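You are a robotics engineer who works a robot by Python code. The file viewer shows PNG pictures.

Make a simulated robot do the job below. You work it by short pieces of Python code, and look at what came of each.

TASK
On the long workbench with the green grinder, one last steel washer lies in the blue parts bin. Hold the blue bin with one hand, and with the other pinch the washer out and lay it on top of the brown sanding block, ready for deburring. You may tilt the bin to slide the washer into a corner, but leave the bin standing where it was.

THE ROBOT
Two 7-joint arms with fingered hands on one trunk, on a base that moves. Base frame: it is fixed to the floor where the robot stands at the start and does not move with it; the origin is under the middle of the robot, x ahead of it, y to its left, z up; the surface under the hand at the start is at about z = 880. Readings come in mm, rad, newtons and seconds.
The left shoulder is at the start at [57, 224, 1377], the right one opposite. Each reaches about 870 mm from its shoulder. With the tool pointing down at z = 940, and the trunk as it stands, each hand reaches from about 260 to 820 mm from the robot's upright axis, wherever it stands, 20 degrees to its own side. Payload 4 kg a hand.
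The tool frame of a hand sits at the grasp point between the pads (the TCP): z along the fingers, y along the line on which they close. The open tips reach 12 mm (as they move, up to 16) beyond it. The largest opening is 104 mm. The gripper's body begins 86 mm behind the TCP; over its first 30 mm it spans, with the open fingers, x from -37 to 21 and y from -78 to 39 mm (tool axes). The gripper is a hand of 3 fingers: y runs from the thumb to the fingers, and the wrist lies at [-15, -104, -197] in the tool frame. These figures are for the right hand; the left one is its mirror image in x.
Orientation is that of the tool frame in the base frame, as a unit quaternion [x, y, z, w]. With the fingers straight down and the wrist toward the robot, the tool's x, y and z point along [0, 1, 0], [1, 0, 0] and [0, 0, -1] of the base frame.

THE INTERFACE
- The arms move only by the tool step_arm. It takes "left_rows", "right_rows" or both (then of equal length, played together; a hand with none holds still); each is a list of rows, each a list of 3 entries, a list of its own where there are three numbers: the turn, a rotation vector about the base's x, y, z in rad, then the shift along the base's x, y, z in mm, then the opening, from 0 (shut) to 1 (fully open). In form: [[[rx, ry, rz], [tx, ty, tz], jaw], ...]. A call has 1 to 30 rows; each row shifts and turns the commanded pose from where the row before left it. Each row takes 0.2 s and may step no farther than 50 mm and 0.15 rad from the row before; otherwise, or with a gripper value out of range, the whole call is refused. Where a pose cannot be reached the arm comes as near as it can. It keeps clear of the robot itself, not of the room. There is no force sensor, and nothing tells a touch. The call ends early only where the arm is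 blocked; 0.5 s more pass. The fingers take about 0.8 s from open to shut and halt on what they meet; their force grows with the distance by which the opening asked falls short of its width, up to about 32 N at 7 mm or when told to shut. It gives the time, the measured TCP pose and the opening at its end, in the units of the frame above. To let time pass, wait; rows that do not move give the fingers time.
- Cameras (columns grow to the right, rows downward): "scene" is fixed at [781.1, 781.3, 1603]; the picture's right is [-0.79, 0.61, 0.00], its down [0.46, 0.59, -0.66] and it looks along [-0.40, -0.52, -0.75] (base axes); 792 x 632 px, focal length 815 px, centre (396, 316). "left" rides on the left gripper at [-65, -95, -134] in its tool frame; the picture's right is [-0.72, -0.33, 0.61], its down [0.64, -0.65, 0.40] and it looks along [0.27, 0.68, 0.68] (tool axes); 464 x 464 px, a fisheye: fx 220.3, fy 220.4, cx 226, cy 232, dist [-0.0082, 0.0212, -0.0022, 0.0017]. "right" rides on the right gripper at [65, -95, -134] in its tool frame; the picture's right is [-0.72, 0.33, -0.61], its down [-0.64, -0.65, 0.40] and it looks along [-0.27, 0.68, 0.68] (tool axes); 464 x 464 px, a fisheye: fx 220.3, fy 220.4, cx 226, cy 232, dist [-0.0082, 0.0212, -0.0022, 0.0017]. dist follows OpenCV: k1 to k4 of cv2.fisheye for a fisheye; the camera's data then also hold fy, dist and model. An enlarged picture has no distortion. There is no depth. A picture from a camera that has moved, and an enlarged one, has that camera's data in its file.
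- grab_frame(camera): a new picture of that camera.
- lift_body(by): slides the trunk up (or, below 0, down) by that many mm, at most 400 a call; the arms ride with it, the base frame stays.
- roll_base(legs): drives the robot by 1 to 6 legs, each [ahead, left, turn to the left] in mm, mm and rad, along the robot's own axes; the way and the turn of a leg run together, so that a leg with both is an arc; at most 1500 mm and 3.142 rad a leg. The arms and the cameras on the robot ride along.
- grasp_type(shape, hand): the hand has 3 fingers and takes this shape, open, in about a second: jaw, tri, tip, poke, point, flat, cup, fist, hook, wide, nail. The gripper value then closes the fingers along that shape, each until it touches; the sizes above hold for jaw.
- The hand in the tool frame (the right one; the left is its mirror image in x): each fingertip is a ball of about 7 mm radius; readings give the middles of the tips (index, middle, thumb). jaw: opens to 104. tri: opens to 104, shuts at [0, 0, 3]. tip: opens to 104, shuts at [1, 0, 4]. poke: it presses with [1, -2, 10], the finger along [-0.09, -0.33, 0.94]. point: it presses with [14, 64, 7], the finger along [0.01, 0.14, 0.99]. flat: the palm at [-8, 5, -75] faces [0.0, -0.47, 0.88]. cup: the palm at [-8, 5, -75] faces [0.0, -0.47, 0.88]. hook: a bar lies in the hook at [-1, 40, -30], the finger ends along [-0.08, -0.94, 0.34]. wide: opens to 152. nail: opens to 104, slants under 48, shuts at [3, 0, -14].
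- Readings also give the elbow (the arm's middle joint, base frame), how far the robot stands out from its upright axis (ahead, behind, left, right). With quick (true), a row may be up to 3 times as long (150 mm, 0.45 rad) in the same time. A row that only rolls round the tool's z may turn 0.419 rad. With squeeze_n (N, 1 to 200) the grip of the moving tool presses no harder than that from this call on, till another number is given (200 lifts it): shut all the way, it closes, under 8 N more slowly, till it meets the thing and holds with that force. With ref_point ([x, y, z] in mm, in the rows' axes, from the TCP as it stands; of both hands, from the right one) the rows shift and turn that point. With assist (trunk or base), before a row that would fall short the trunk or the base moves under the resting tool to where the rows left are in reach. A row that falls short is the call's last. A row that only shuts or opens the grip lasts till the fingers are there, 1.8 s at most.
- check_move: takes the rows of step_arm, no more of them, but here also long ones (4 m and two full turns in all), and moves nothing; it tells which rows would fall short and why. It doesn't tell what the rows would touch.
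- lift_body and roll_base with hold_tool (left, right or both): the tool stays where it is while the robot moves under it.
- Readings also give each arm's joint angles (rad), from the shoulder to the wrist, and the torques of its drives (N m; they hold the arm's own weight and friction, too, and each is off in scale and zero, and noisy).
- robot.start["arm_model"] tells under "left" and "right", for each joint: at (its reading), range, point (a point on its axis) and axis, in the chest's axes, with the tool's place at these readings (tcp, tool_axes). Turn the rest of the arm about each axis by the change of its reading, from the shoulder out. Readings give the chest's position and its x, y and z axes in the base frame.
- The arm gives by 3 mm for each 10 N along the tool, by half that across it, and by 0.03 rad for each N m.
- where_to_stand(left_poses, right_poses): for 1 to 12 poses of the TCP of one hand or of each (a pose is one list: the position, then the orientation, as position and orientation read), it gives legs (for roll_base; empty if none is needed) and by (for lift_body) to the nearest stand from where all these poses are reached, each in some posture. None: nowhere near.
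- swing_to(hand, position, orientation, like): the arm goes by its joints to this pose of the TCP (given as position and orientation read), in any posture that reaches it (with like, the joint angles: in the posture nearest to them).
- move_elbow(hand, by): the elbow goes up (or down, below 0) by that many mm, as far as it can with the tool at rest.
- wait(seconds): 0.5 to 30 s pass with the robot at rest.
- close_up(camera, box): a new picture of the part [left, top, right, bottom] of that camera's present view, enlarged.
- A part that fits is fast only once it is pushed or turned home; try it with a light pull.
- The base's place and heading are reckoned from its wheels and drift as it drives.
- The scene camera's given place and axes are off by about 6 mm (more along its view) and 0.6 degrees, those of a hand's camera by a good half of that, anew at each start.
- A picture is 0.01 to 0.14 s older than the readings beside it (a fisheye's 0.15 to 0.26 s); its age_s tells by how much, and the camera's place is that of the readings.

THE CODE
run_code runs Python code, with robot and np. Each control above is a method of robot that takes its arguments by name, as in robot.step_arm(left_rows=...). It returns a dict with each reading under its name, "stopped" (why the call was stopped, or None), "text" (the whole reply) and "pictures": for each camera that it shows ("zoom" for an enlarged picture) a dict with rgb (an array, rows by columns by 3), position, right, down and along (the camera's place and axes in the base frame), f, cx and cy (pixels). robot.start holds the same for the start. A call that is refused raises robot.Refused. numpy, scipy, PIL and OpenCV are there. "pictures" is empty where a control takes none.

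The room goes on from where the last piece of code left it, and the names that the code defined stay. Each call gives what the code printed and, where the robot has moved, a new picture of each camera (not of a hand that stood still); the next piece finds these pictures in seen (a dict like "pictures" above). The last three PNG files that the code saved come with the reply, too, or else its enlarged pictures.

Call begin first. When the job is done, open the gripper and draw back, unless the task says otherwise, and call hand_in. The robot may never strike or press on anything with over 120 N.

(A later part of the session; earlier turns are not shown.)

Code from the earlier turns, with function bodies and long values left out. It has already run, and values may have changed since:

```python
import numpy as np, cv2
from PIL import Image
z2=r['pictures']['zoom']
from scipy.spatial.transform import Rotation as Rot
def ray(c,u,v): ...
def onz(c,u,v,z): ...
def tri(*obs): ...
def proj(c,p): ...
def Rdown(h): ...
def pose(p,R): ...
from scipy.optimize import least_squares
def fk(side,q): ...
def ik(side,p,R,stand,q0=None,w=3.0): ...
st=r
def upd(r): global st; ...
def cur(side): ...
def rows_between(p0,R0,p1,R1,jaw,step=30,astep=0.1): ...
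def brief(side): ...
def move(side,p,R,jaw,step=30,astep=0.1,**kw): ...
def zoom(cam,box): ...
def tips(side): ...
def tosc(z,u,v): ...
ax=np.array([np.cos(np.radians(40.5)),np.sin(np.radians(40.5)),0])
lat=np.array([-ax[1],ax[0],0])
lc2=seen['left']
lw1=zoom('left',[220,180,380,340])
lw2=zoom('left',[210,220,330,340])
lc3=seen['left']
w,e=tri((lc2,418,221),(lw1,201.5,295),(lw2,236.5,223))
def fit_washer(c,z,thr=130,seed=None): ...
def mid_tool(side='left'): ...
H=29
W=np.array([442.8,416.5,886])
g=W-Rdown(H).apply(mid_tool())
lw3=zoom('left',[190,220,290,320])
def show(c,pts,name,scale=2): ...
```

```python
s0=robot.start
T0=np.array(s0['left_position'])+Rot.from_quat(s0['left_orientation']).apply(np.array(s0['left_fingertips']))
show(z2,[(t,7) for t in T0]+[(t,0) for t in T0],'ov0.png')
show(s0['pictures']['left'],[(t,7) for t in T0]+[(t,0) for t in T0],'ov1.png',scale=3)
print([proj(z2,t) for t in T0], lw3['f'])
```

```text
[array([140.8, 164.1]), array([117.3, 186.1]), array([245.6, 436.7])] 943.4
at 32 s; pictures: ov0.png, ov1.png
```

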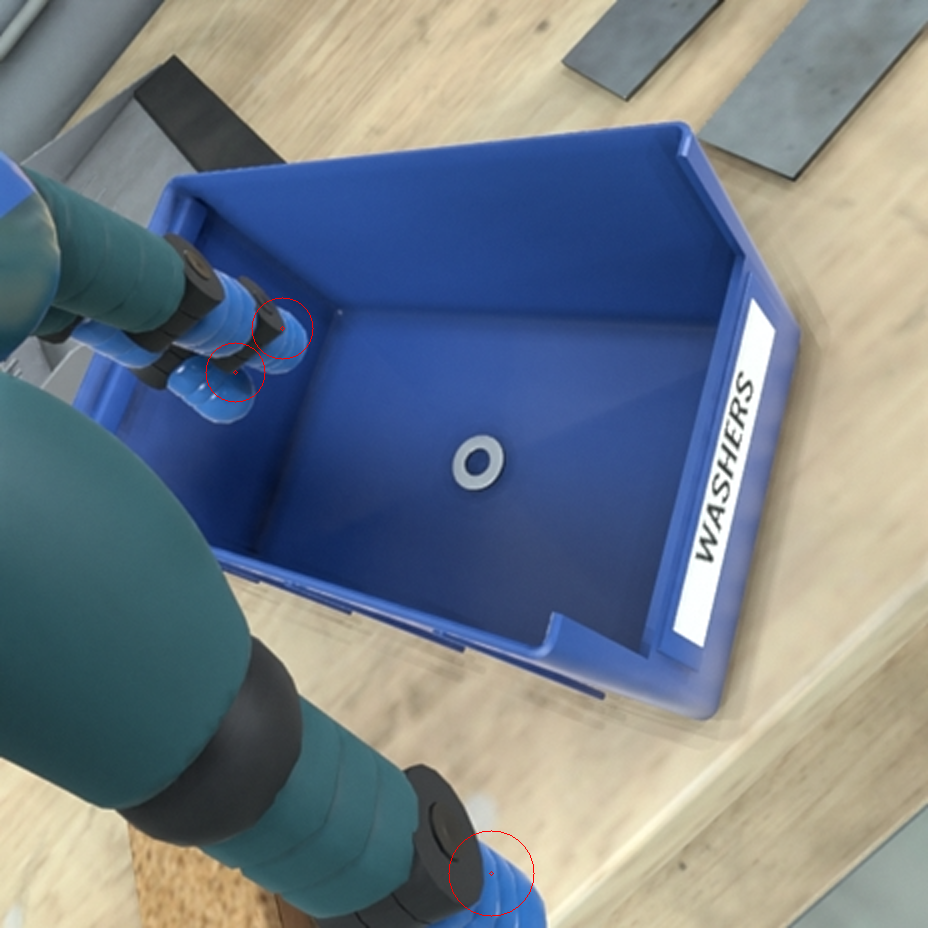

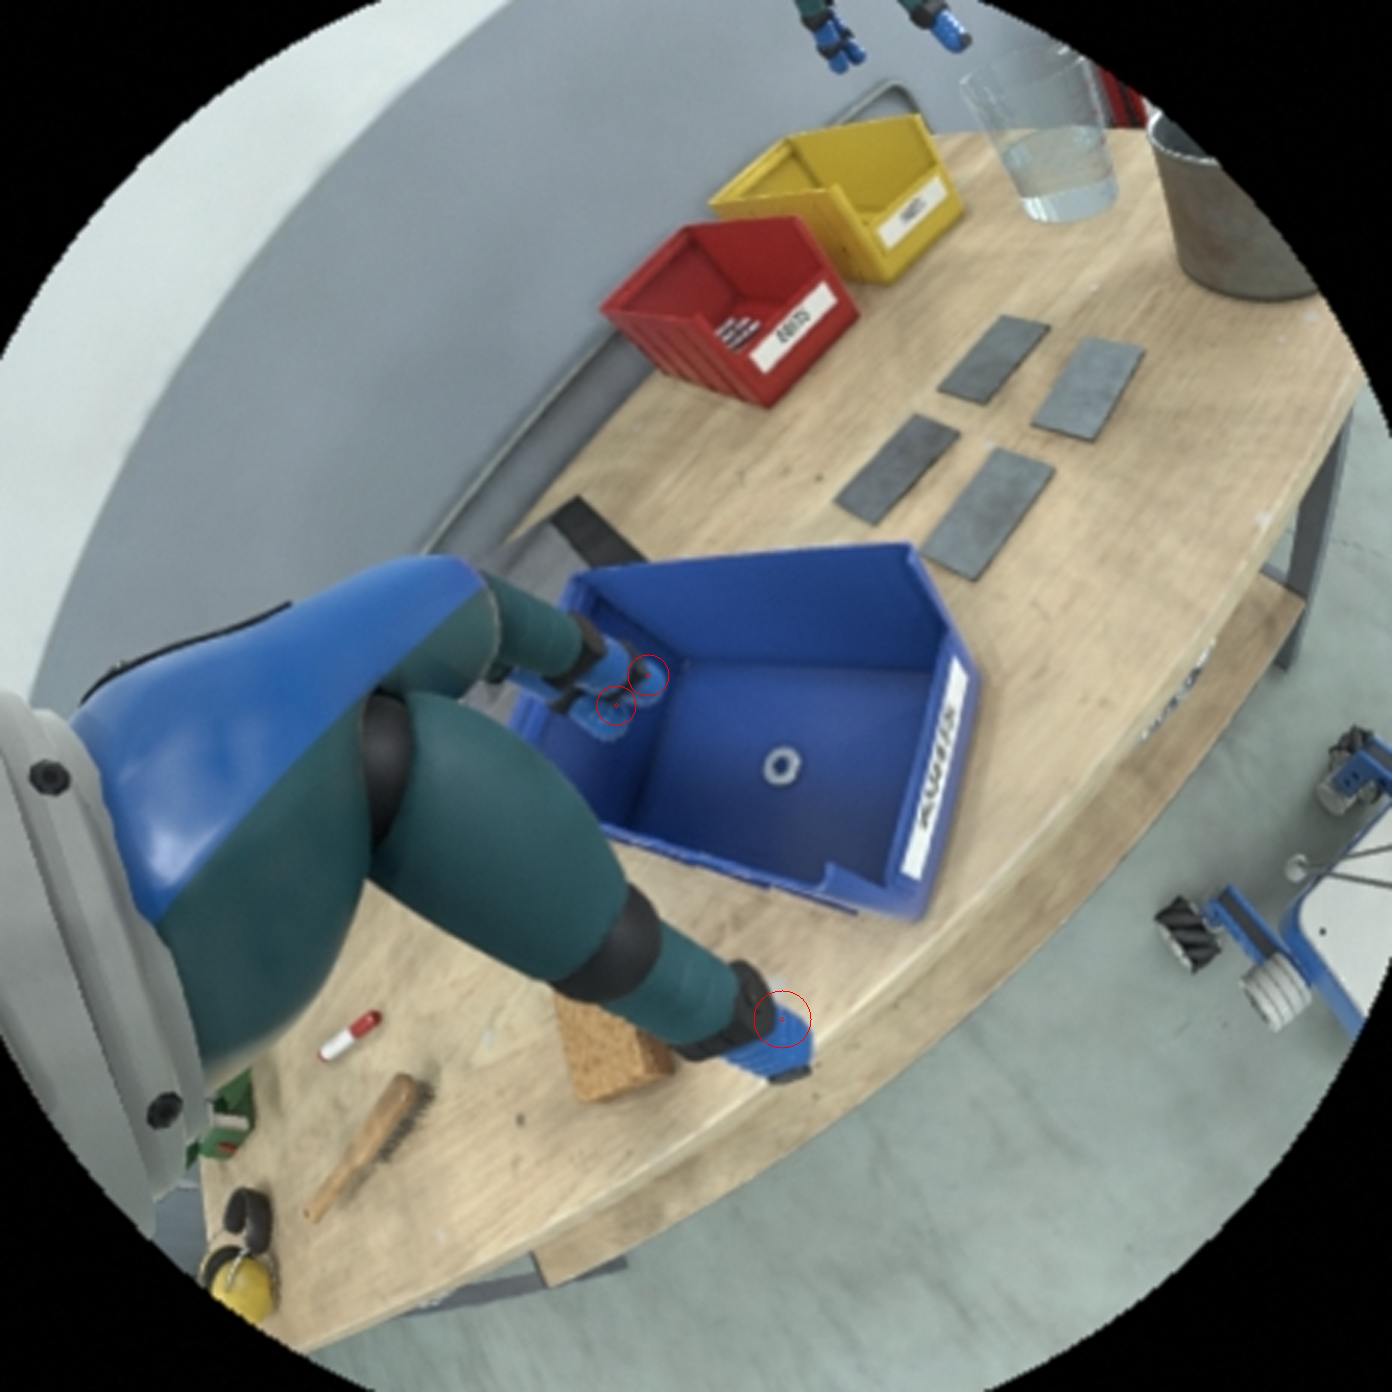

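```python
T3=tips('left')
def corr(c,d):
    c2=dict(c); c2['position']=np.array(c['position'])+d[0]*c['right']+d[1]*c['down']+d[2]*c['along']; return c2
O=[(z2,T0[0],(137.5,172)),(z2,T0[1],(111,196)),(s0['pictures']['left'],T0[2],(260.5,350.5)),(lw3,T3[0],(93,128)),(lw3,T3[2],(177,352))]
def res(d):
    return np.r_[np.concatenate([(proj(corr(c,d),p)-o)/c['f']*np.linalg.norm(p-c['position']) for c,p,o in O]), d[2]/4]
s=least_squares(res,[0,0,0]); DL=s.x; print(DL,res(DL))
for z in (883,886,889):
    print(z,fit_washer(corr(lw3,DL),z,thr=85,seed=(256,268)))
print('mid',(T3[0]+T3[2])/2)
```

```text
[ 2.1 -3.9  6.6] [-1.   0.3  0.1 -0.4 -1.3 -0.8  1.6 -0.2  0.4  0.8  1.7]
883 [(array([447. , 417.7]), np.float64(23.92506591581448)), (array([447.2, 417.6]), np.float64(12.841675234361745))]
886 [(array([446. , 415.7]), np.float64(23.45608535276563)), (array([446.2, 415.7]), np.float64(12.589951953713678))]
889 [(array([445. , 413.7]), np.float64(22.987104789708933)), (array([445.2, 413.7]), np.float64(12.338228673136175))]
mid [443.9 416.2 920.6]
at 32 s; pictures: none, as the robot has not moved
```

```python
def step(side,d,jaw,n=1,rv=(0,0,0),**kw):
    d=np.array(d,float)/n; rv=np.array(rv,float)/n
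    r=upd(robot.step_arm(**{side+'_rows':[[rv.tolist(),d.tolist(),float(jaw)] for _ in range(n)]},**kw)); brief(side); return r
r=step('left',[2.5,0.3,-20],0.33,n=3)
lw4=zoom('left',[185,225,275,315])
s9=zoom('scene',[390,370,500,470])
T4=tips('left'); print(T4,(T4[0]+T4[2])/2)
```

```text
left p [446.  417.7 885.6] head 29.1 z [-0.001, -0.002, -1.0] open 34.0 tips [[-1.9, 23.9, -13.6], [8.9, -3.4, -46.7], [-1.1, -24.7, -15.9]] q [1.054, 0.127, -1.609, 1.353, 0.386, -1.274, 1.772] tq [12.62, -0.7, 5.23, 2.12, -0.62, -0.23, -0.07] elbow [172.8, 620.5, 1208.1] stopped None
[[467.8 427.7 899.2]
 [438.8 423.9 932.3]
 [425.  404.8 901.5]] [446.4 416.2 900.4]
at 33 s; pictures: scene, left, 060_zoom.png, 061_zoom.png
```

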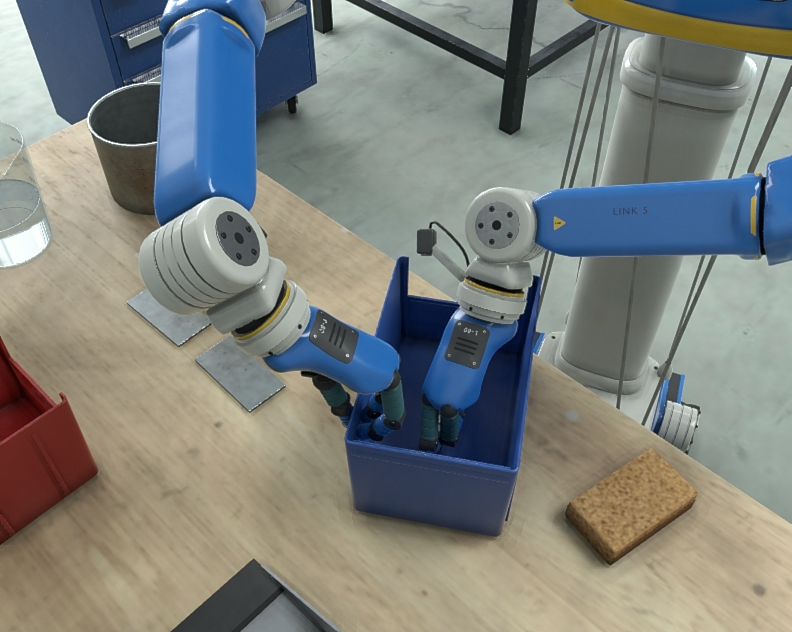

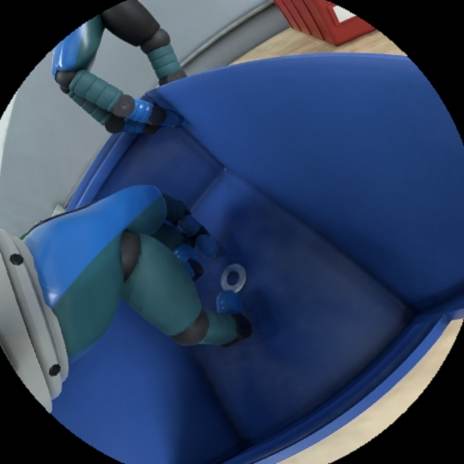

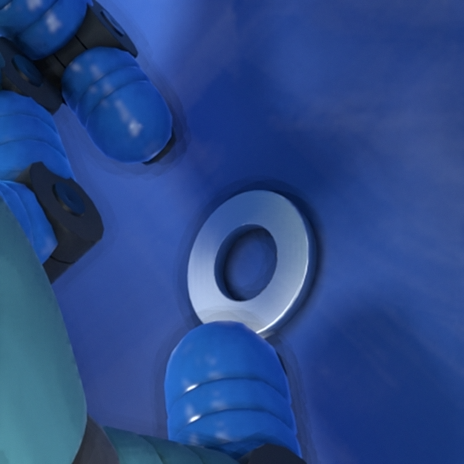

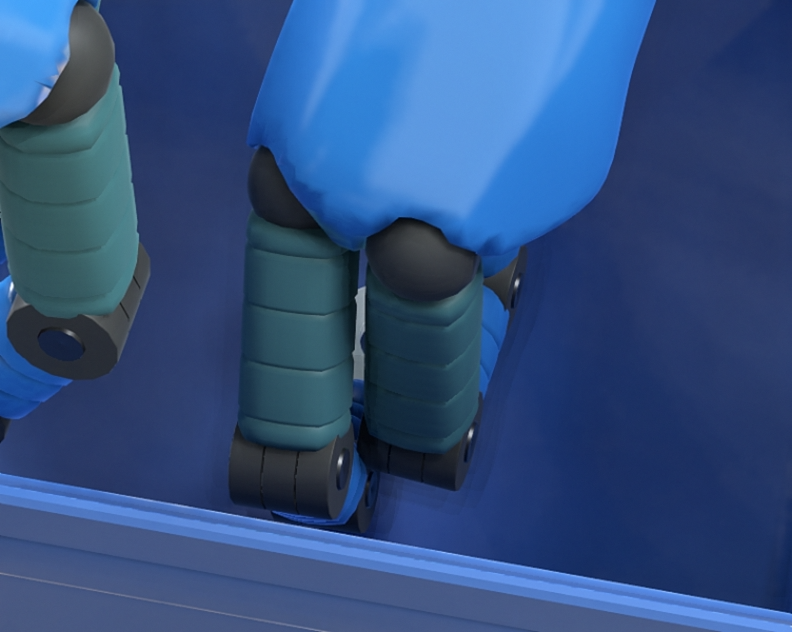

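```python
def circ(c,pts,z):
    P=np.array([onz(c,u,v,z) for u,v in pts])[:,:2]
    A=np.c_[2*P,np.ones(len(P))]; s=np.linalg.lstsq(A,(P**2).sum(1),rcond=None)[0]
    return s[:2],round(2*np.sqrt(s[2]+s[:2]@s[:2]),2)
outer=[(188,277),(193,245),(213,212),(255,190),(290,202),(309,243),(301,285),(280,317),(258,333),(197,312)]
for D in (DL,np.array([3.0,-5.2,0])):
    print('D',D)
    for z in (880,883,886,889):
        print(z,circ(corr(lw4,D),outer,z),fit_washer(corr(lw3,D),z,thr=85,seed=(256,268))[0])
    print(tri((corr(lw2,D),236.5,223),(corr(lw3,D),255,268.5),(corr(lw4,D),247,263)))
c4=corr(lw4,DL)
show(c4,[(t,7) for t in T4[[0,2]]]+[(t-[0,0,11],7) for t in T4[[0,2]]]+[(np.r_[((T4[0]+T4[2])/2)[:2],z],0) for z in (880,883,886)],'ov.png')
```

```text
D [ 2.1 -3.9  6.6]
880 (array([449.1, 418.5]), np.float64(24.28)) (array([447.9, 419.6]), np.float64(24.394046478870248))
883 (array([448. , 416.2]), np.float64(23.74)) (array([447. , 417.7]), np.float64(23.92506591581448))
886 (array([447., 414.]), np.float64(23.21)) (array([446. , 415.7]), np.float64(23.45608535276563))
889 (array([445.9, 411.7]), np.float64(22.68)) (array([445. , 413.7]), np.float64(22.987104789708933))
(array([448.2, 416.8, 882.7]), [1.6, 1.4, 0.6])
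D [ 3.  -5.2  0. ]
880 (array([448.8, 417. ]), np.float64(25.06)) (array([447.5, 417.8]), np.float64(25.084732306243932))
883 (array([447.7, 414.8]), np.float64(24.53)) (array([446.5, 415.8]), np.float64(24.61575174318596))
886 (array([446.6, 412.5]), np.float64(24.0)) (array([445.5, 413.8]), np.float64(24.146771180144274))
889 (array([445.5, 410.3]), np.float64(23.46)) (array([444.5, 411.8]), np.float64(23.67779061712475))
(array([446.3, 412.4, 886.6]), [1.4, 1.3, 0.5])
at 33 s; pictures: ov.png
```

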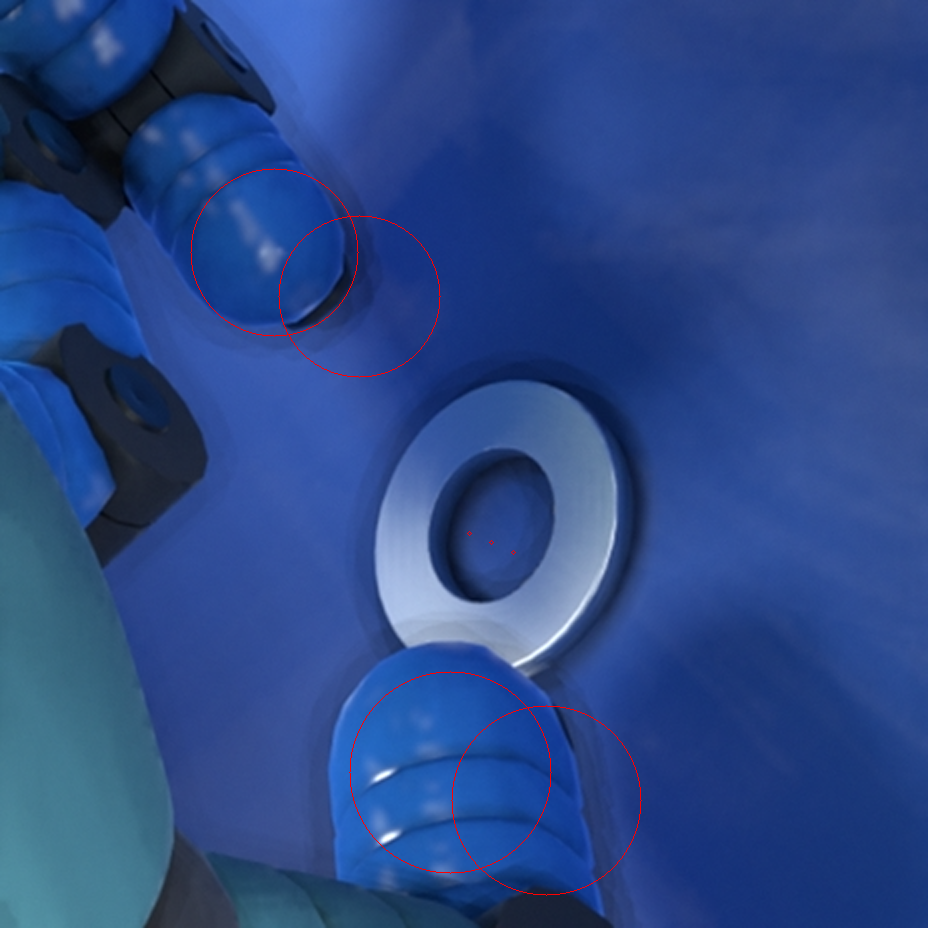

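```python
r=step('left',[1.0,-1.4,-6],0.33,n=2)
for i in range(3):
    r=step('left',[0,0,-2],0.33)
lw5=zoom('left',[185,225,275,315])
```

```text
left p [445.5 415.8 878.5] head 29.1 z [-0.001, -0.002, -1.0] open 34.0 tips [[-1.9, 23.9, -13.6], [8.9, -3.4, -46.7], [-1.1, -24.7, -15.9]] q [1.044, 0.115, -1.613, 1.328, 0.377, -1.26, 1.773] tq [12.74, -0.53, 5.24, 2.3, -0.61, -0.3, -0.05] elbow [171.6, 617.1, 1206.0] stopped None
left p [446.4 416.2 878.5] head 29.1 z [0.0, 0.0, -1.0] open 34.2 tips [[-1.9, 23.9, -13.6], [8.9, -3.4, -46.7], [-1.1, -24.7, -15.9]] q [1.042, 0.112, -1.614, 1.321, 0.375, -1.257, 1.772] tq [12.26, -1.0, 4.93, 2.34, -0.45, -0.18, -0.07] elbow [170.6, 615.2, 1206.3] stopped None
left p [447.3 415.5 877.6] head 28.9 z [0.002, -0.001, -1.0] open 34.8 tips [[-1.9, 23.9, -13.6], [8.9, -3.4, -46.7], [-1.1, -24.7, -15.9]] q [1.04, 0.11, -1.614, 1.316, 0.372, -1.255, 1.773] tq [11.39, -1.38, 4.75, 2.06, -0.14, 0.06, -0.12] elbow [169.4, 613.7, 1206.3] stopped None
left p [447.3 415.5 877.2] head 28.9 z [0.003, -0.002, -1.0] open 34.8 tips [[-1.9, 23.9, -13.6], [8.9, -3.4, -46.7], [-1.1, -24.7, -15.9]] q [1.038, 0.11, -1.614, 1.316, 0.368, -1.251, 1.773] tq [9.33, -1.13, 3.23, 1.51, 0.24, 0.03, -0.19] elbow [169.4, 613.7, 1206.3] stopped None
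at 35 s; pictures: scene, left, 067_zoom.png
```

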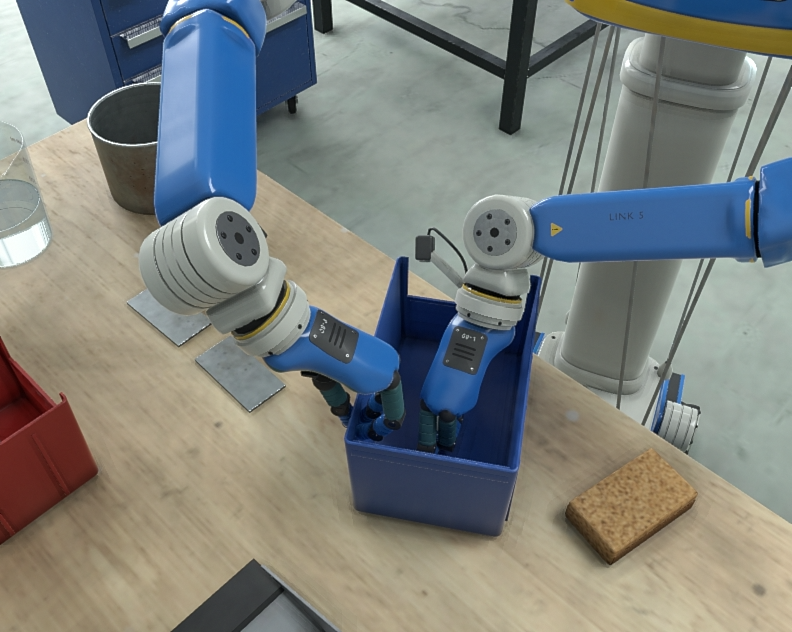

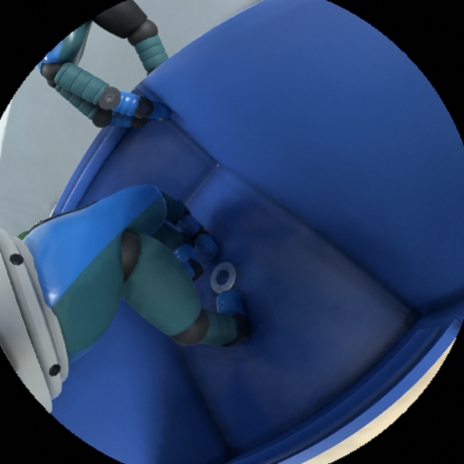

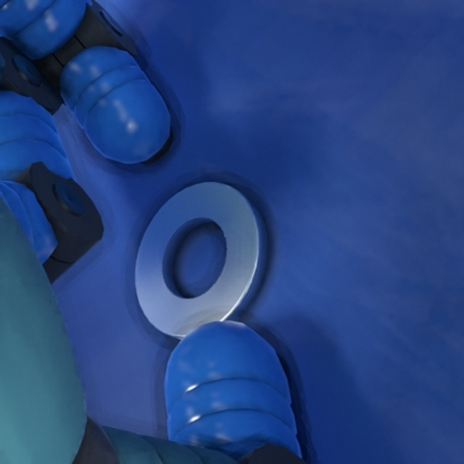

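```python
outer5=[(135,275),(141,238),(163,203),(208,182),(241,193),(259,235),(252,277),(233,310),(150,320),(172,337)]
T5=tips('left'); p,R=cur('left'); m=(T5[0]+T5[2])/2
for D in (DL,np.array([3.0,-5.2,0]),np.array([2.6,-4.6,3])):
    for z in (883,885,887):
        c,dia=circ(corr(lw5,D),outer5,z); print(D,z,c,dia,R.inv().apply(np.r_[c,z]-m))
c5=corr(lw5,[2.6,-4.6,3])
show(c5,[(t,7) for t in T5[[0,2]]]+[(np.r_[(T5[0]+(T5[2]-T5[0])*s)[:2],884],0) for s in np.linspace(0,1,9)],'ov.png')
```

```text
[ 2.1 -3.9  6.6] 883 [448.3 417.6] 24.39 [2.8 2.3 8.9]
[ 2.1 -3.9  6.6] 885 [447.6 415.9] 23.99 [1.7 0.8 7. ]
[ 2.1 -3.9  6.6] 887 [446.8 414.2] 23.6 [ 0.6 -0.6  5. ]
[ 3.  -5.2  0. ] 883 [448.1 416.4] 25.26 [1.9 1.5 9. ]
[ 3.  -5.2  0. ] 885 [447.3 414.8] 24.87 [0.8 0.1 7. ]
[ 3.  -5.2  0. ] 887 [446.5 413.1] 24.47 [-0.3 -1.4  5. ]
[ 2.6 -4.6  3. ] 883 [448.1 416.9] 24.86 [2.3 1.8 9. ]
[ 2.6 -4.6  3. ] 885 [447.4 415.2] 24.46 [1.2 0.4 7. ]
[ 2.6 -4.6  3. ] 887 [446.6 413.6] 24.07 [ 0.1 -1.1  5. ]
at 35 s; pictures: ov.png
```

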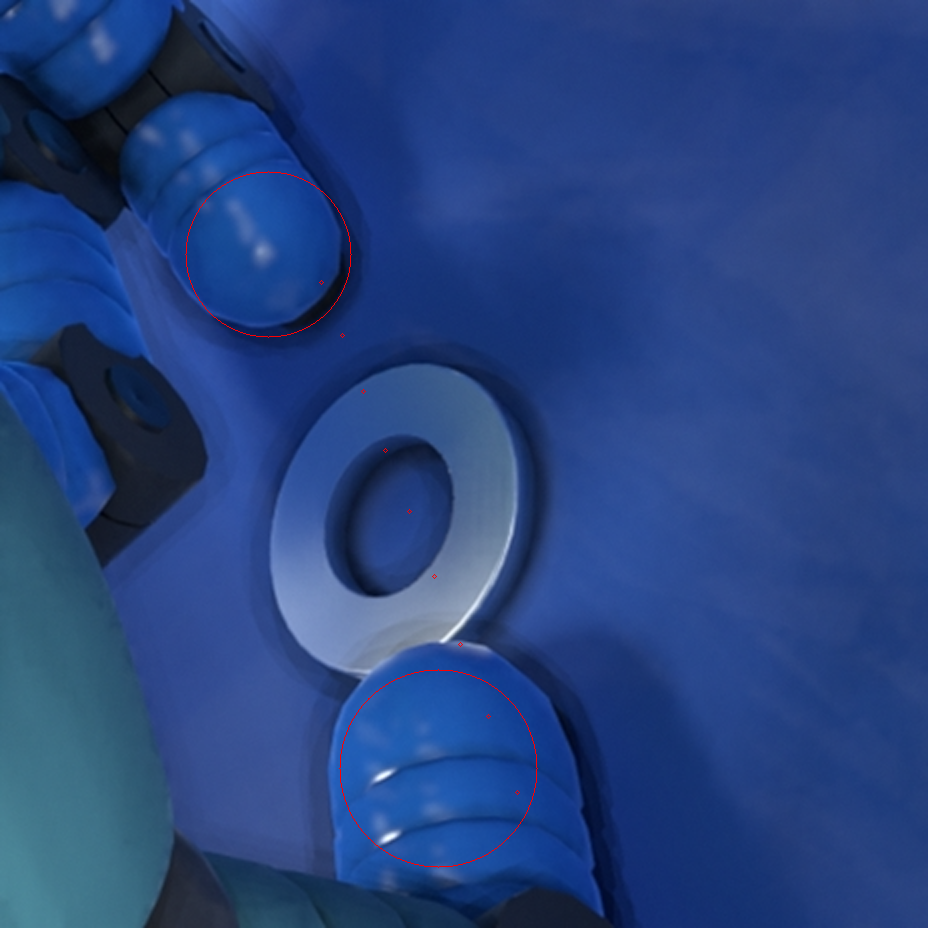

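```python
r=step('left',[0,0,0.8],0.33)
r=step('left',[0,0,0],0.0,squeeze_n=5)
r=step('left',[0,0,0],0.0,n=2); brief('right')
lw6=zoom('left',[185,225,275,315])
```

```text
left p [447.3 415.6 877.5] head 28.9 z [0.003, -0.002, -1.0] open 34.3 tips [[-1.9, 23.9, -13.6], [8.9, -3.4, -46.7], [-1.1, -24.7, -15.9]] q [1.038, 0.112, -1.613, 1.316, 0.368, -1.253, 1.773] tq [10.21, -0.65, 3.23, 2.36, 0.4, -0.09, -0.14] elbow [170.5, 615.2, 1204.9] stopped None
left p [445.9 415.4 876.9] head 28.9 z [0.001, -0.003, -1.0] open 22.6 tips [[-2.6, 16.1, -13.4], [8.9, -3.4, -46.7], [-2.2, -20.4, -15.1]] q [1.037, 0.112, -1.614, 1.316, 0.37, -1.251, 1.772] tq [10.85, -0.66, 4.12, 1.4, -0.05, -0.2, -0.18] elbow [170.5, 615.2, 1204.9] stopped None
left p [446.4 414.1 875.8] head 28.8 z [0.003, -0.002, -1.0] open 19.2 tips [[-2.6, 16.1, -13.4], [9.1, -3.2, -51.3], [-2.5, -17.3, -15.1]] q [1.037, 0.112, -1.614, 1.318, 0.37, -1.251, 1.772] tq [11.48, 0.64, 4.05, 1.21, -0.09, -0.3, -0.15] elbow [170.5, 615.2, 1204.9] stopped None
right p [550.5 405.4 980. ] head 130.6 z [0.0, 0.0, -1.0] open 0.3 tips [[4.8, 5.3, 4.1], [-12.3, 6.3, 2.7], [0.1, -6.2, 3.1]] q [0.932, 0.82, -1.077, 1.159, 1.946, -1.208, -1.491] tq [17.36, 8.01, 7.37, 1.58, 1.09, -0.4, 0.25] elbow [432.1, 92.9, 1265.9] stopped None
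at 37 s; pictures: scene, left, 072_zoom.png
```

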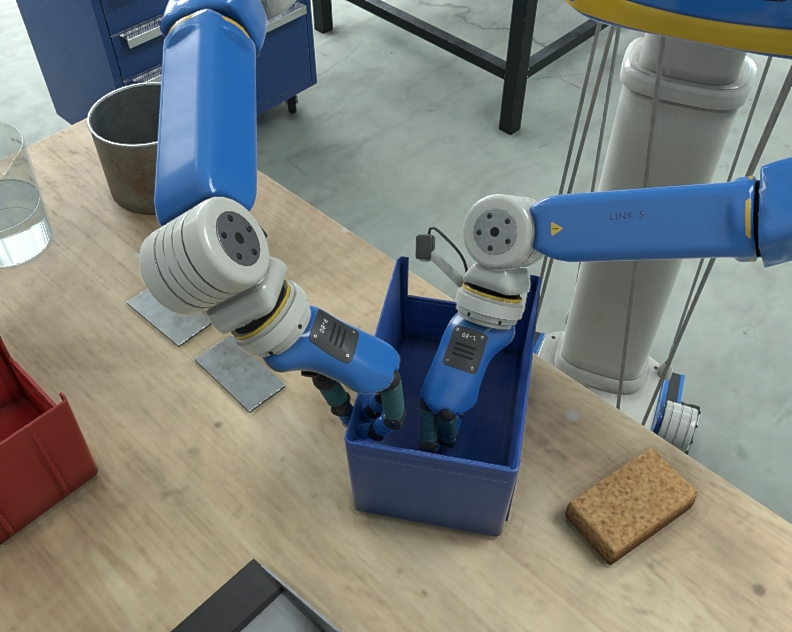

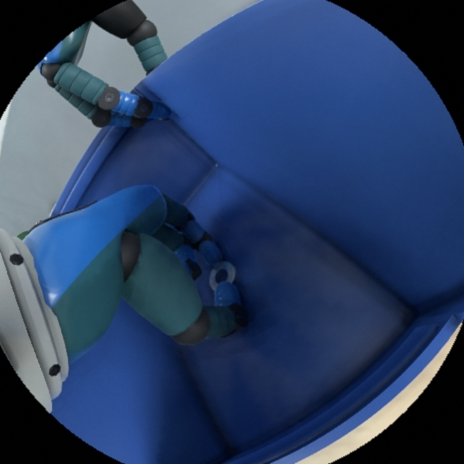

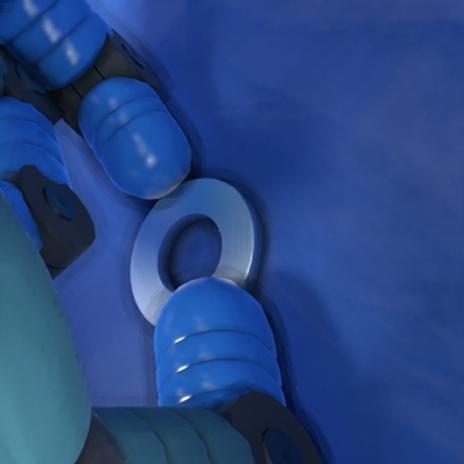

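```python
r=step('left',[0,0,24],0.0,n=3)
lw7=zoom('left',[185,225,275,315])
```

```text
left p [446.1 417.5 898.8] head 29.1 z [0.0, 0.0, -1.0] open 18.6 tips [[-2.6, 16.1, -13.4], [9.0, -2.0, -57.6], [-2.6, -17.9, -14.9]] q [1.079, 0.145, -1.6, 1.393, 0.408, -1.297, 1.773] tq [13.57, -0.29, 5.69, 1.95, -0.45, -0.24, -0.12] elbow [174.0, 625.0, 1218.6] stopped None
at 38 s; pictures: scene, left, 075_zoom.png
```

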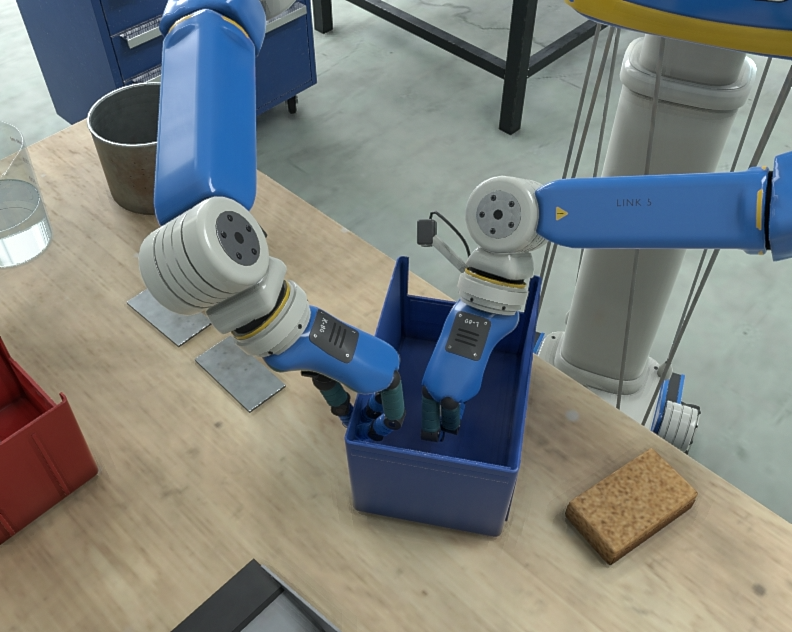

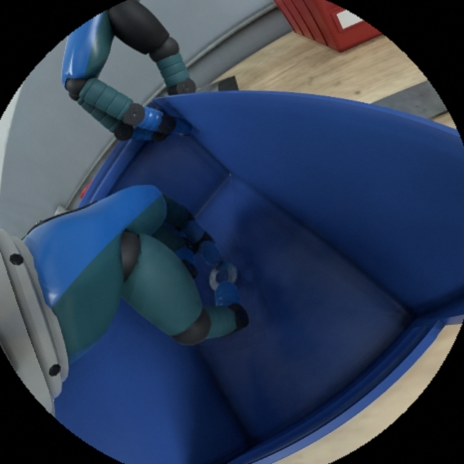

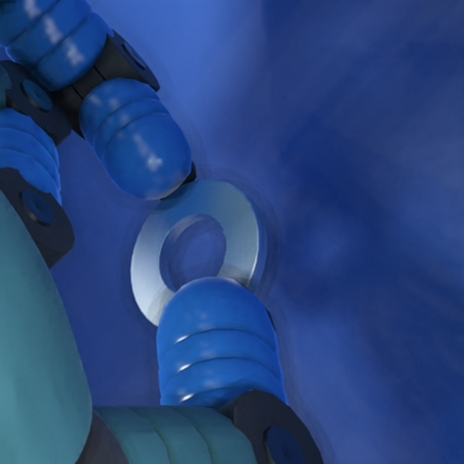

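```python
r=step('left',np.array([0,0,48])-10*ax,0.0,n=6)
r=step('left',np.array([0,0,88])-6*ax,0.0,n=11); brief('right')
lw8=zoom('left',[185,225,275,315])
```

```text
left p [437.7 409.3 948.3] head 29.1 z [0.0, 0.0, -1.0] open 18.6 tips [[-2.6, 16.1, -13.4], [9.0, -2.0, -57.6], [-2.6, -17.9, -14.9]] q [1.136, 0.19, -1.555, 1.543, 0.459, -1.41, 1.778] tq [13.3, 0.5, 6.06, 1.84, -0.48, -0.34, -0.13] elbow [179.5, 640.1, 1237.7] stopped None
left p [ 434.8  405.8 1034.6] head 29.1 z [-0.003, -0.001, -1.0] open 0.0 tips [[-4.9, 3.7, -13.8], [8.7, -3.6, -53.2], [-3.4, -6.8, -15.6]] q [1.237, 0.246, -1.431, 1.716, 0.574, -1.573, 1.744] tq [13.94, 0.92, 6.71, 1.64, -0.5, -0.37, -0.11] elbow [190.9, 654.2, 1273.2] stopped None
right p [550.9 405.6 980.3] head 130.6 z [0.0, 0.0, -1.0] open 0.4 tips [[4.8, 5.3, 4.1], [-10.3, 6.8, 3.0], [0.1, -6.2, 3.1]] q [0.932, 0.822, -1.077, 1.162, 1.946, -1.206, -1.489] tq [16.56, 8.48, 6.69, 1.17, 0.79, -0.29, 0.19] elbow [432.1, 92.9, 1265.9] stopped None
at 43 s; pictures: scene, left, 079_zoom.png
```

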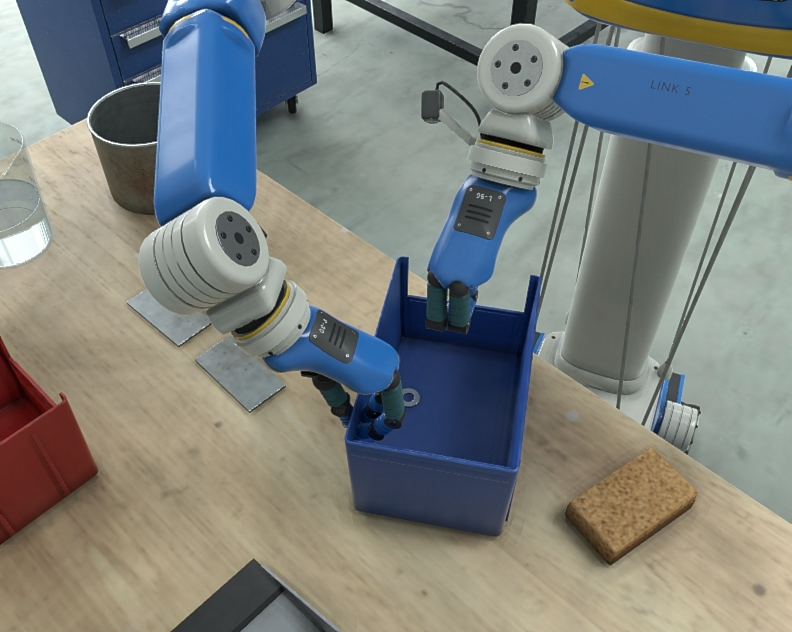

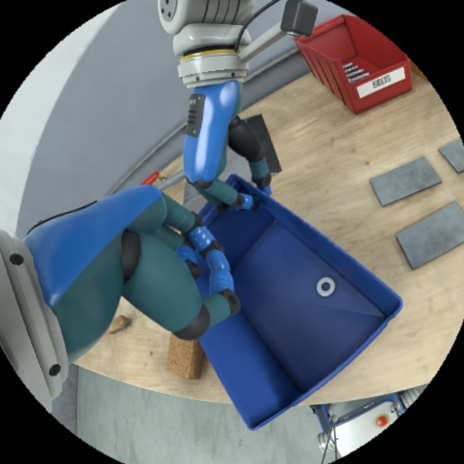

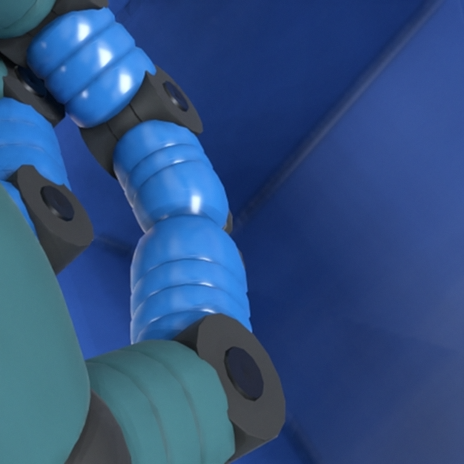

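```python
DL=np.array([2.6,-4.6,3])
lw9=zoom('left',[270,230,380,340])
lc4=seen['left']
s10=zoom('scene',[340,330,480,470])
print(fit_washer(corr(lw9,DL),886,thr=110,seed=(232,240)))
```

```text
[(array([454.5, 362.5]), np.float64(23.497075037514616)), (array([454.7, 362.5]), np.float64(12.989928673411152))]
at 43 s; pictures: 081_zoom.png, 082_zoom.png
```

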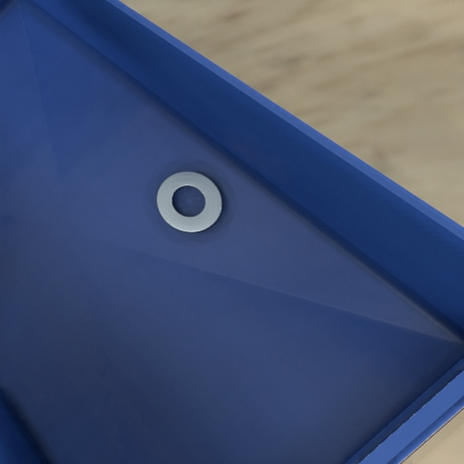

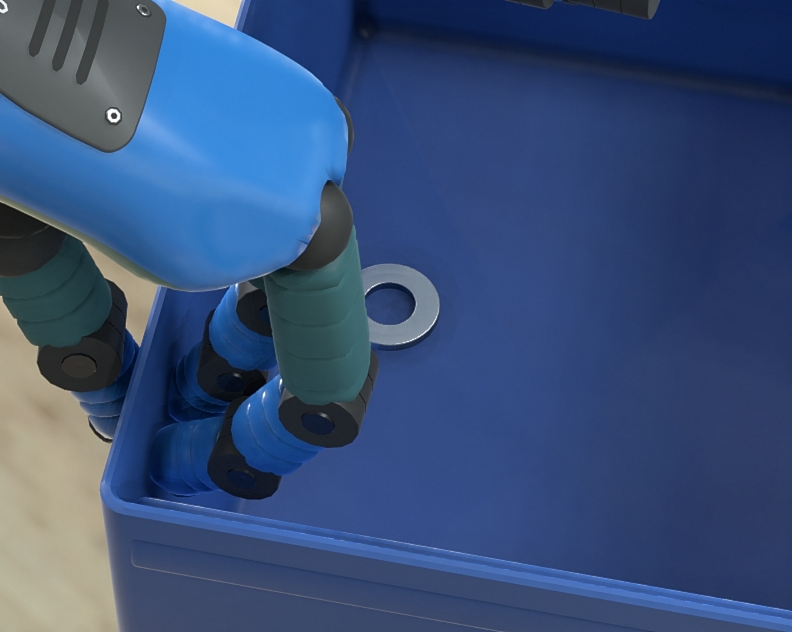

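```python
r=step('left',[0,0,30],0.2,n=2)
r=step('left',[0,0,0],0.2,n=3)
rc=robot.grab_frame(camera='right')['pictures']['right']
T=tips('left'); m=(T[0]+T[2])/2
u=proj(rc,m); print(u, rc['position'], m)
rn1=zoom('right',[u[0]-40,u[1]-40,u[0]+40,u[1]+40])
```

```text
left p [ 435.8  404.8 1064.4] head 29.1 z [0.0, 0.0, -1.0] open 19.0 tips [[-3.6, 17.0, -12.3], [9.1, -3.6, -47.0], [-1.4, -17.9, -14.6]] q [1.285, 0.264, -1.389, 1.756, 0.628, -1.614, 1.737] tq [13.51, 1.61, 6.51, 1.38, -0.56, -0.3, -0.12] elbow [197.7, 658.6, 1291.8] stopped None
left p [ 435.3  404.7 1063.9] head 29.1 z [-0.001, -0.002, -1.0] open 19.3 tips [[-3.6, 17.0, -12.3], [9.1, -3.6, -47.0], [-1.8, -18.3, -14.8]] q [1.285, 0.264, -1.391, 1.756, 0.628, -1.614, 1.737] tq [13.75, 1.52, 6.74, 1.61, -0.57, -0.29, -0.1] elbow [194.1, 656.6, 1292.8] stopped None
[245.3  79.2] [ 562.6  292.2 1114.1] [ 436.1  402.  1077.5]
at 44 s; pictures: scene, left, 086_zoom.png
```

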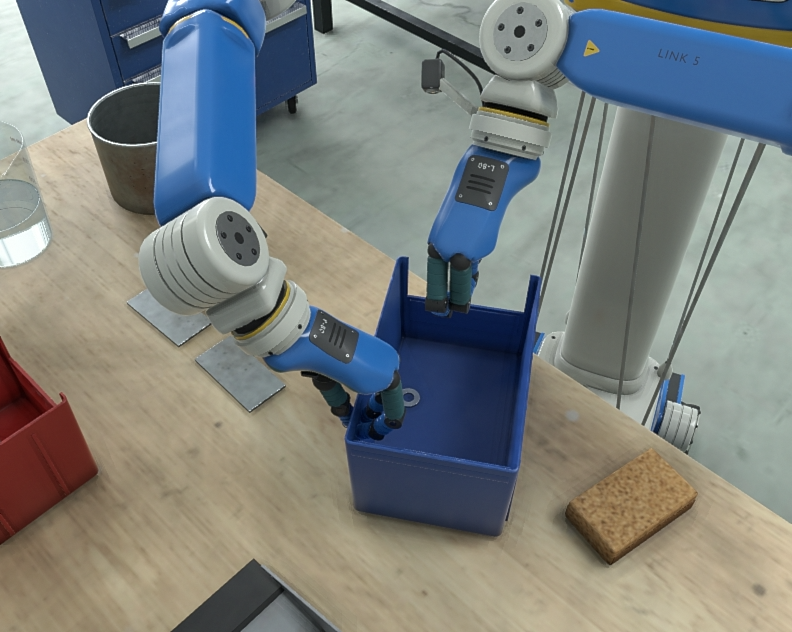

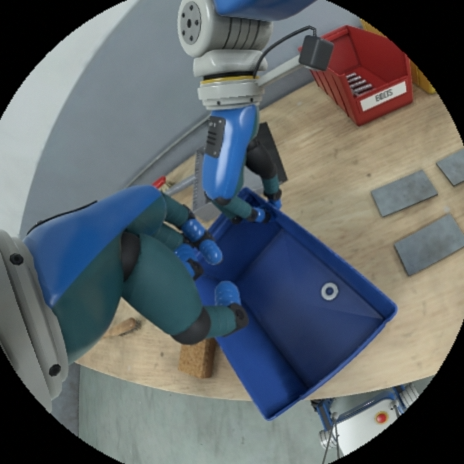

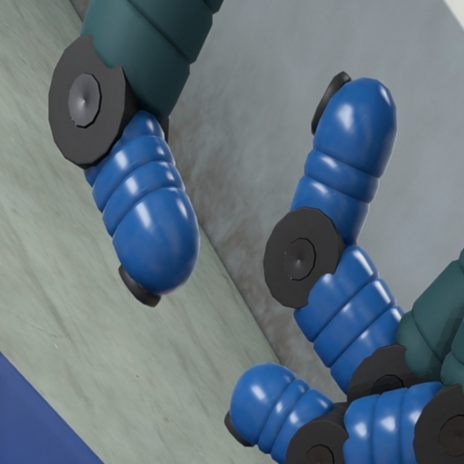

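```python
def rect(c,origin,ex,ey,w,h,s):
    xs=(np.arange(int(w*s))/s-w/2); ys=(np.arange(int(h*s))/s-h/2)
    X,Y=np.meshgrid(xs,ys)
    P=origin+X[...,None]*ex+Y[...,None]*ey-c['position']
    z=P@c['along']; u=c['cx']+c['f']*(P@c['right'])/z; v=c['cy']+c['f']*(P@c['down'])/z
    return cv2.remap(np.ascontiguousarray(c['rgb']),u.astype(np.float32),v.astype(np.float32),cv2.INTER_CUBIC)
def grid(im,s,every=5):
    im=im.copy(); h,w=im.shape[:2]; o=im.copy()
    for k in range(-40,41):
        x=int(w/2+k*every*s); y=int(h/2+k*every*s)
        cv2.line(o,(x,0),(x,h),(255,255,0) if k else (255,0,0),1); cv2.line(o,(0,y),(w,y),(255,255,0) if k else (255,0,0),1)
    return cv2.addWeighted(im,0.65,o,0.35,0)
r=step('left',[0,0,40],0.2,n=2)
rc=robot.grab_frame(camera='right')['pictures']['right']
T=tips('left'); m=(T[0]+T[2])/2; u=proj(rc,m); print(u,m)
rn2=zoom('right',[u[0]-42,max(0,u[1]-42),u[0]+42,u[1]+42])
p,R=cur('left'); M=R.as_matrix()
Image.fromarray(grid(rect(rn2,m,M[:,1],M[:,2],80,50,12),12)).save('side.png')
```

```text
left p [ 432.6  405.1 1104.2] head 29.1 z [0.0, 0.0, -1.0] open 18.8 tips [[-3.6, 17.0, -12.3], [9.1, -3.6, -47.0], [-1.8, -18.3, -14.8]] q [1.326, 0.284, -1.318, 1.805, 0.686, -1.681, 1.712] tq [13.94, 1.71, 6.73, 1.04, -0.58, -0.31, -0.1] elbow [200.8, 660.0, 1311.6] stopped None
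[282.8  39.2] [ 433.3  402.4 1117.8]
at 45 s; pictures: scene, left, side.png
```

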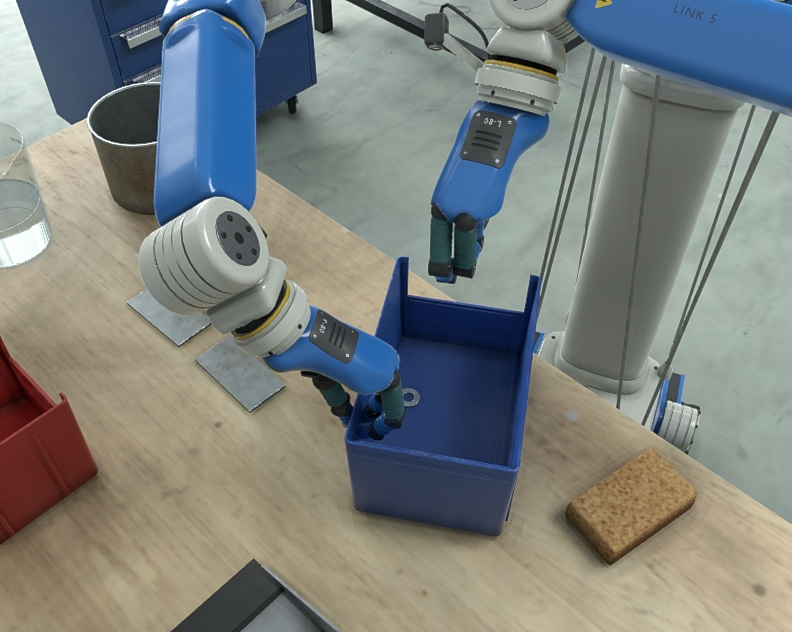

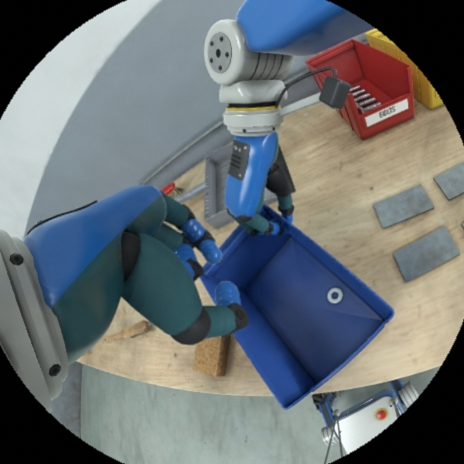

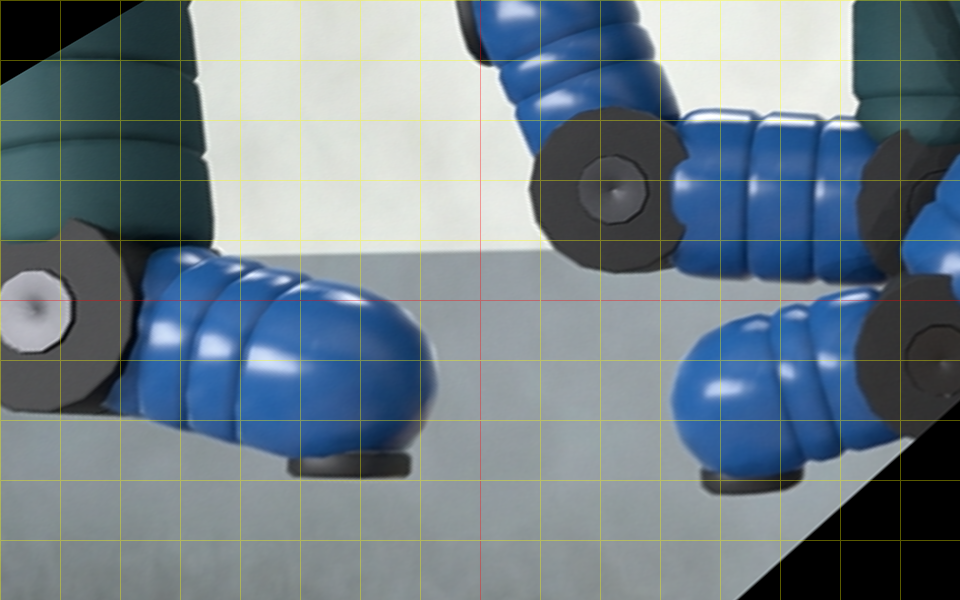

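```python
def Rh(h,pitch=-2.5,roll=0): return Rdown(h)*Rot.from_euler('x',pitch,degrees=True)*Rot.from_euler('y',roll,degrees=True)
W=np.array([454.5,362.5,884]); PT=np.array([-0.7,-0.6,-5.6])
c=corr(lc4,DL)
print('floor corners',[ (round((a-W)@lat),round((a-W)@ax)) for a in [onz(c,*uv,884) for uv in [(277,222),(385,317),(303,395)]]])
R1=Rh(30,roll=-6)
g=W-R1.apply(PT); print(g)
r=move('left',g+[0,0,150]+12*lat,R1,0.33,step=25)
r=move('left',g+[0,0,55]+5*lat,R1,0.33,step=15)
lw10=zoom('left',[200,215,320,335])
s11=zoom('scene',[320,170,560,460])
```

```text
floor corners [(-25, 133), (-22, -84), (115, -86)]
[455.2 363.  878.4]
left p [ 448.5  371.9 1028.3] head 29.9 z [0.089, -0.07, -0.994] open 34.5 tips [[-1.9, 24.3, -13.8], [9.1, -3.6, -47.0], [-2.2, -25.4, -15.1]] q [1.215, 0.183, -1.442, 1.677, 0.483, -1.522, 1.834] tq [13.39, 1.39, 6.55, 2.24, -0.7, -0.21, -0.04] elbow [193.1, 634.3, 1265.6] stopped None
left p [452.6 367.4 932.6] head 29.9 z [0.089, -0.07, -0.994] open 34.5 tips [[-1.9, 24.3, -13.8], [9.1, -3.6, -47.0], [-2.2, -25.4, -15.1]] q [1.098, 0.089, -1.574, 1.45, 0.356, -1.351, 1.881] tq [12.78, -0.11, 5.8, 2.68, -0.66, -0.28, -0.04] elbow [181.6, 610.0, 1220.7] stopped None
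at 48 s; pictures: scene, left, 094_zoom.png, 095_zoom.png
```

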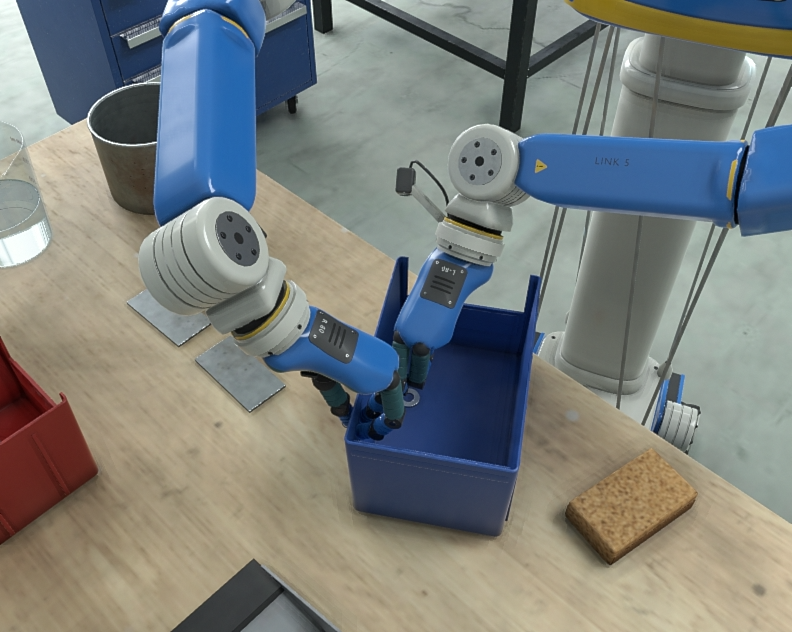

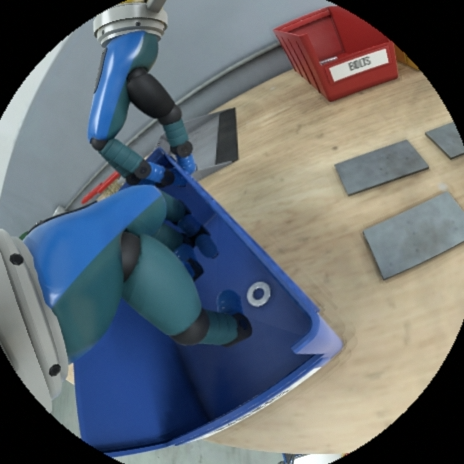

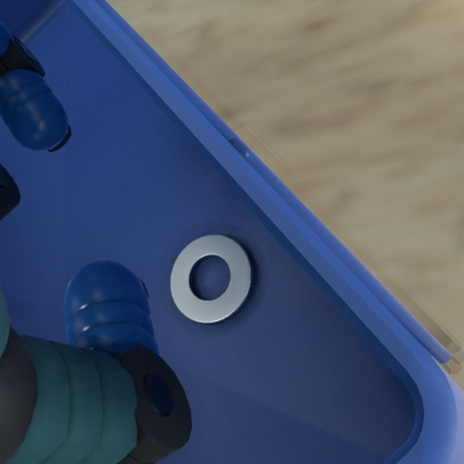

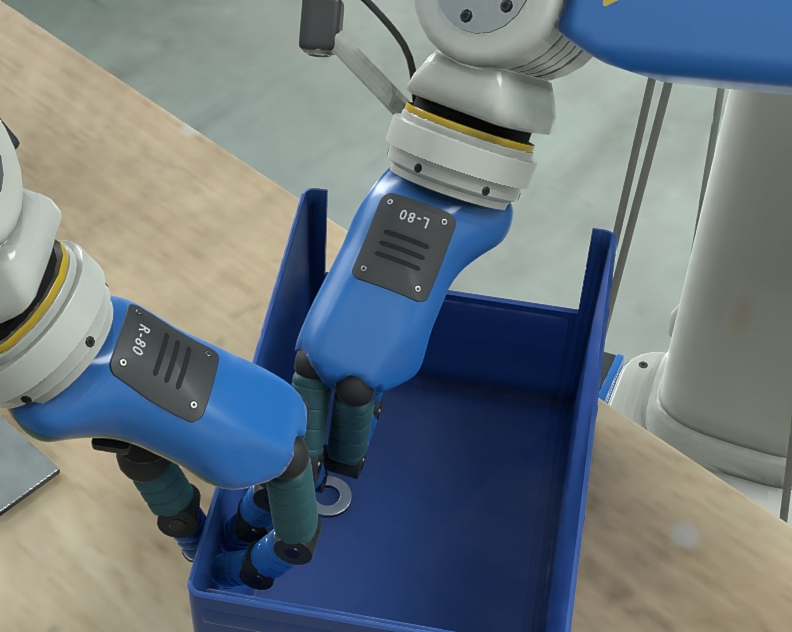

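```python
f=fit_washer(corr(lw10,DL),886.5,thr=85,seed=(210,279)); print(f)
W=np.r_[f[0][0],884]
g=W-R1.apply(PT); print(g)
r=move('left',g+[0,0,12],R1,0.33,step=10); brief('right')
lw11=zoom('left',[185,225,275,315])
s12=zoom('scene',[340,190,500,340])
```

```text
[(array([453.7, 363.7]), np.float64(23.574645756459766)), (array([453.8, 363.6]), np.float64(12.703177512591582))]
[454.4 364.2 878.4]
left p [454.3 363.4 891.4] head 29.9 z [0.089, -0.07, -0.994] open 34.5 tips [[-1.9, 24.3, -13.8], [9.1, -3.6, -47.0], [-2.2, -25.4, -15.1]] q [1.045, 0.03, -1.625, 1.311, 0.309, -1.26, 1.901] tq [12.02, -0.84, 5.31, 2.6, -0.67, -0.24, -0.07] elbow [176.3, 592.4, 1206.1] stopped None
right p [550.9 405.5 980.1] head 130.6 z [-0.001, -0.003, -1.0] open 0.4 tips [[5.7, 6.3, 4.2], [-10.3, 6.8, 3.0], [0.1, -6.2, 3.1]] q [0.932, 0.819, -1.077, 1.159, 1.946, -1.206, -1.491] tq [16.44, 8.44, 6.56, 1.53, 0.75, -0.29, 0.21] elbow [432.0, 92.5, 1268.7] stopped None
at 50 s; pictures: scene, left, 098_zoom.png, 099_zoom.png
```

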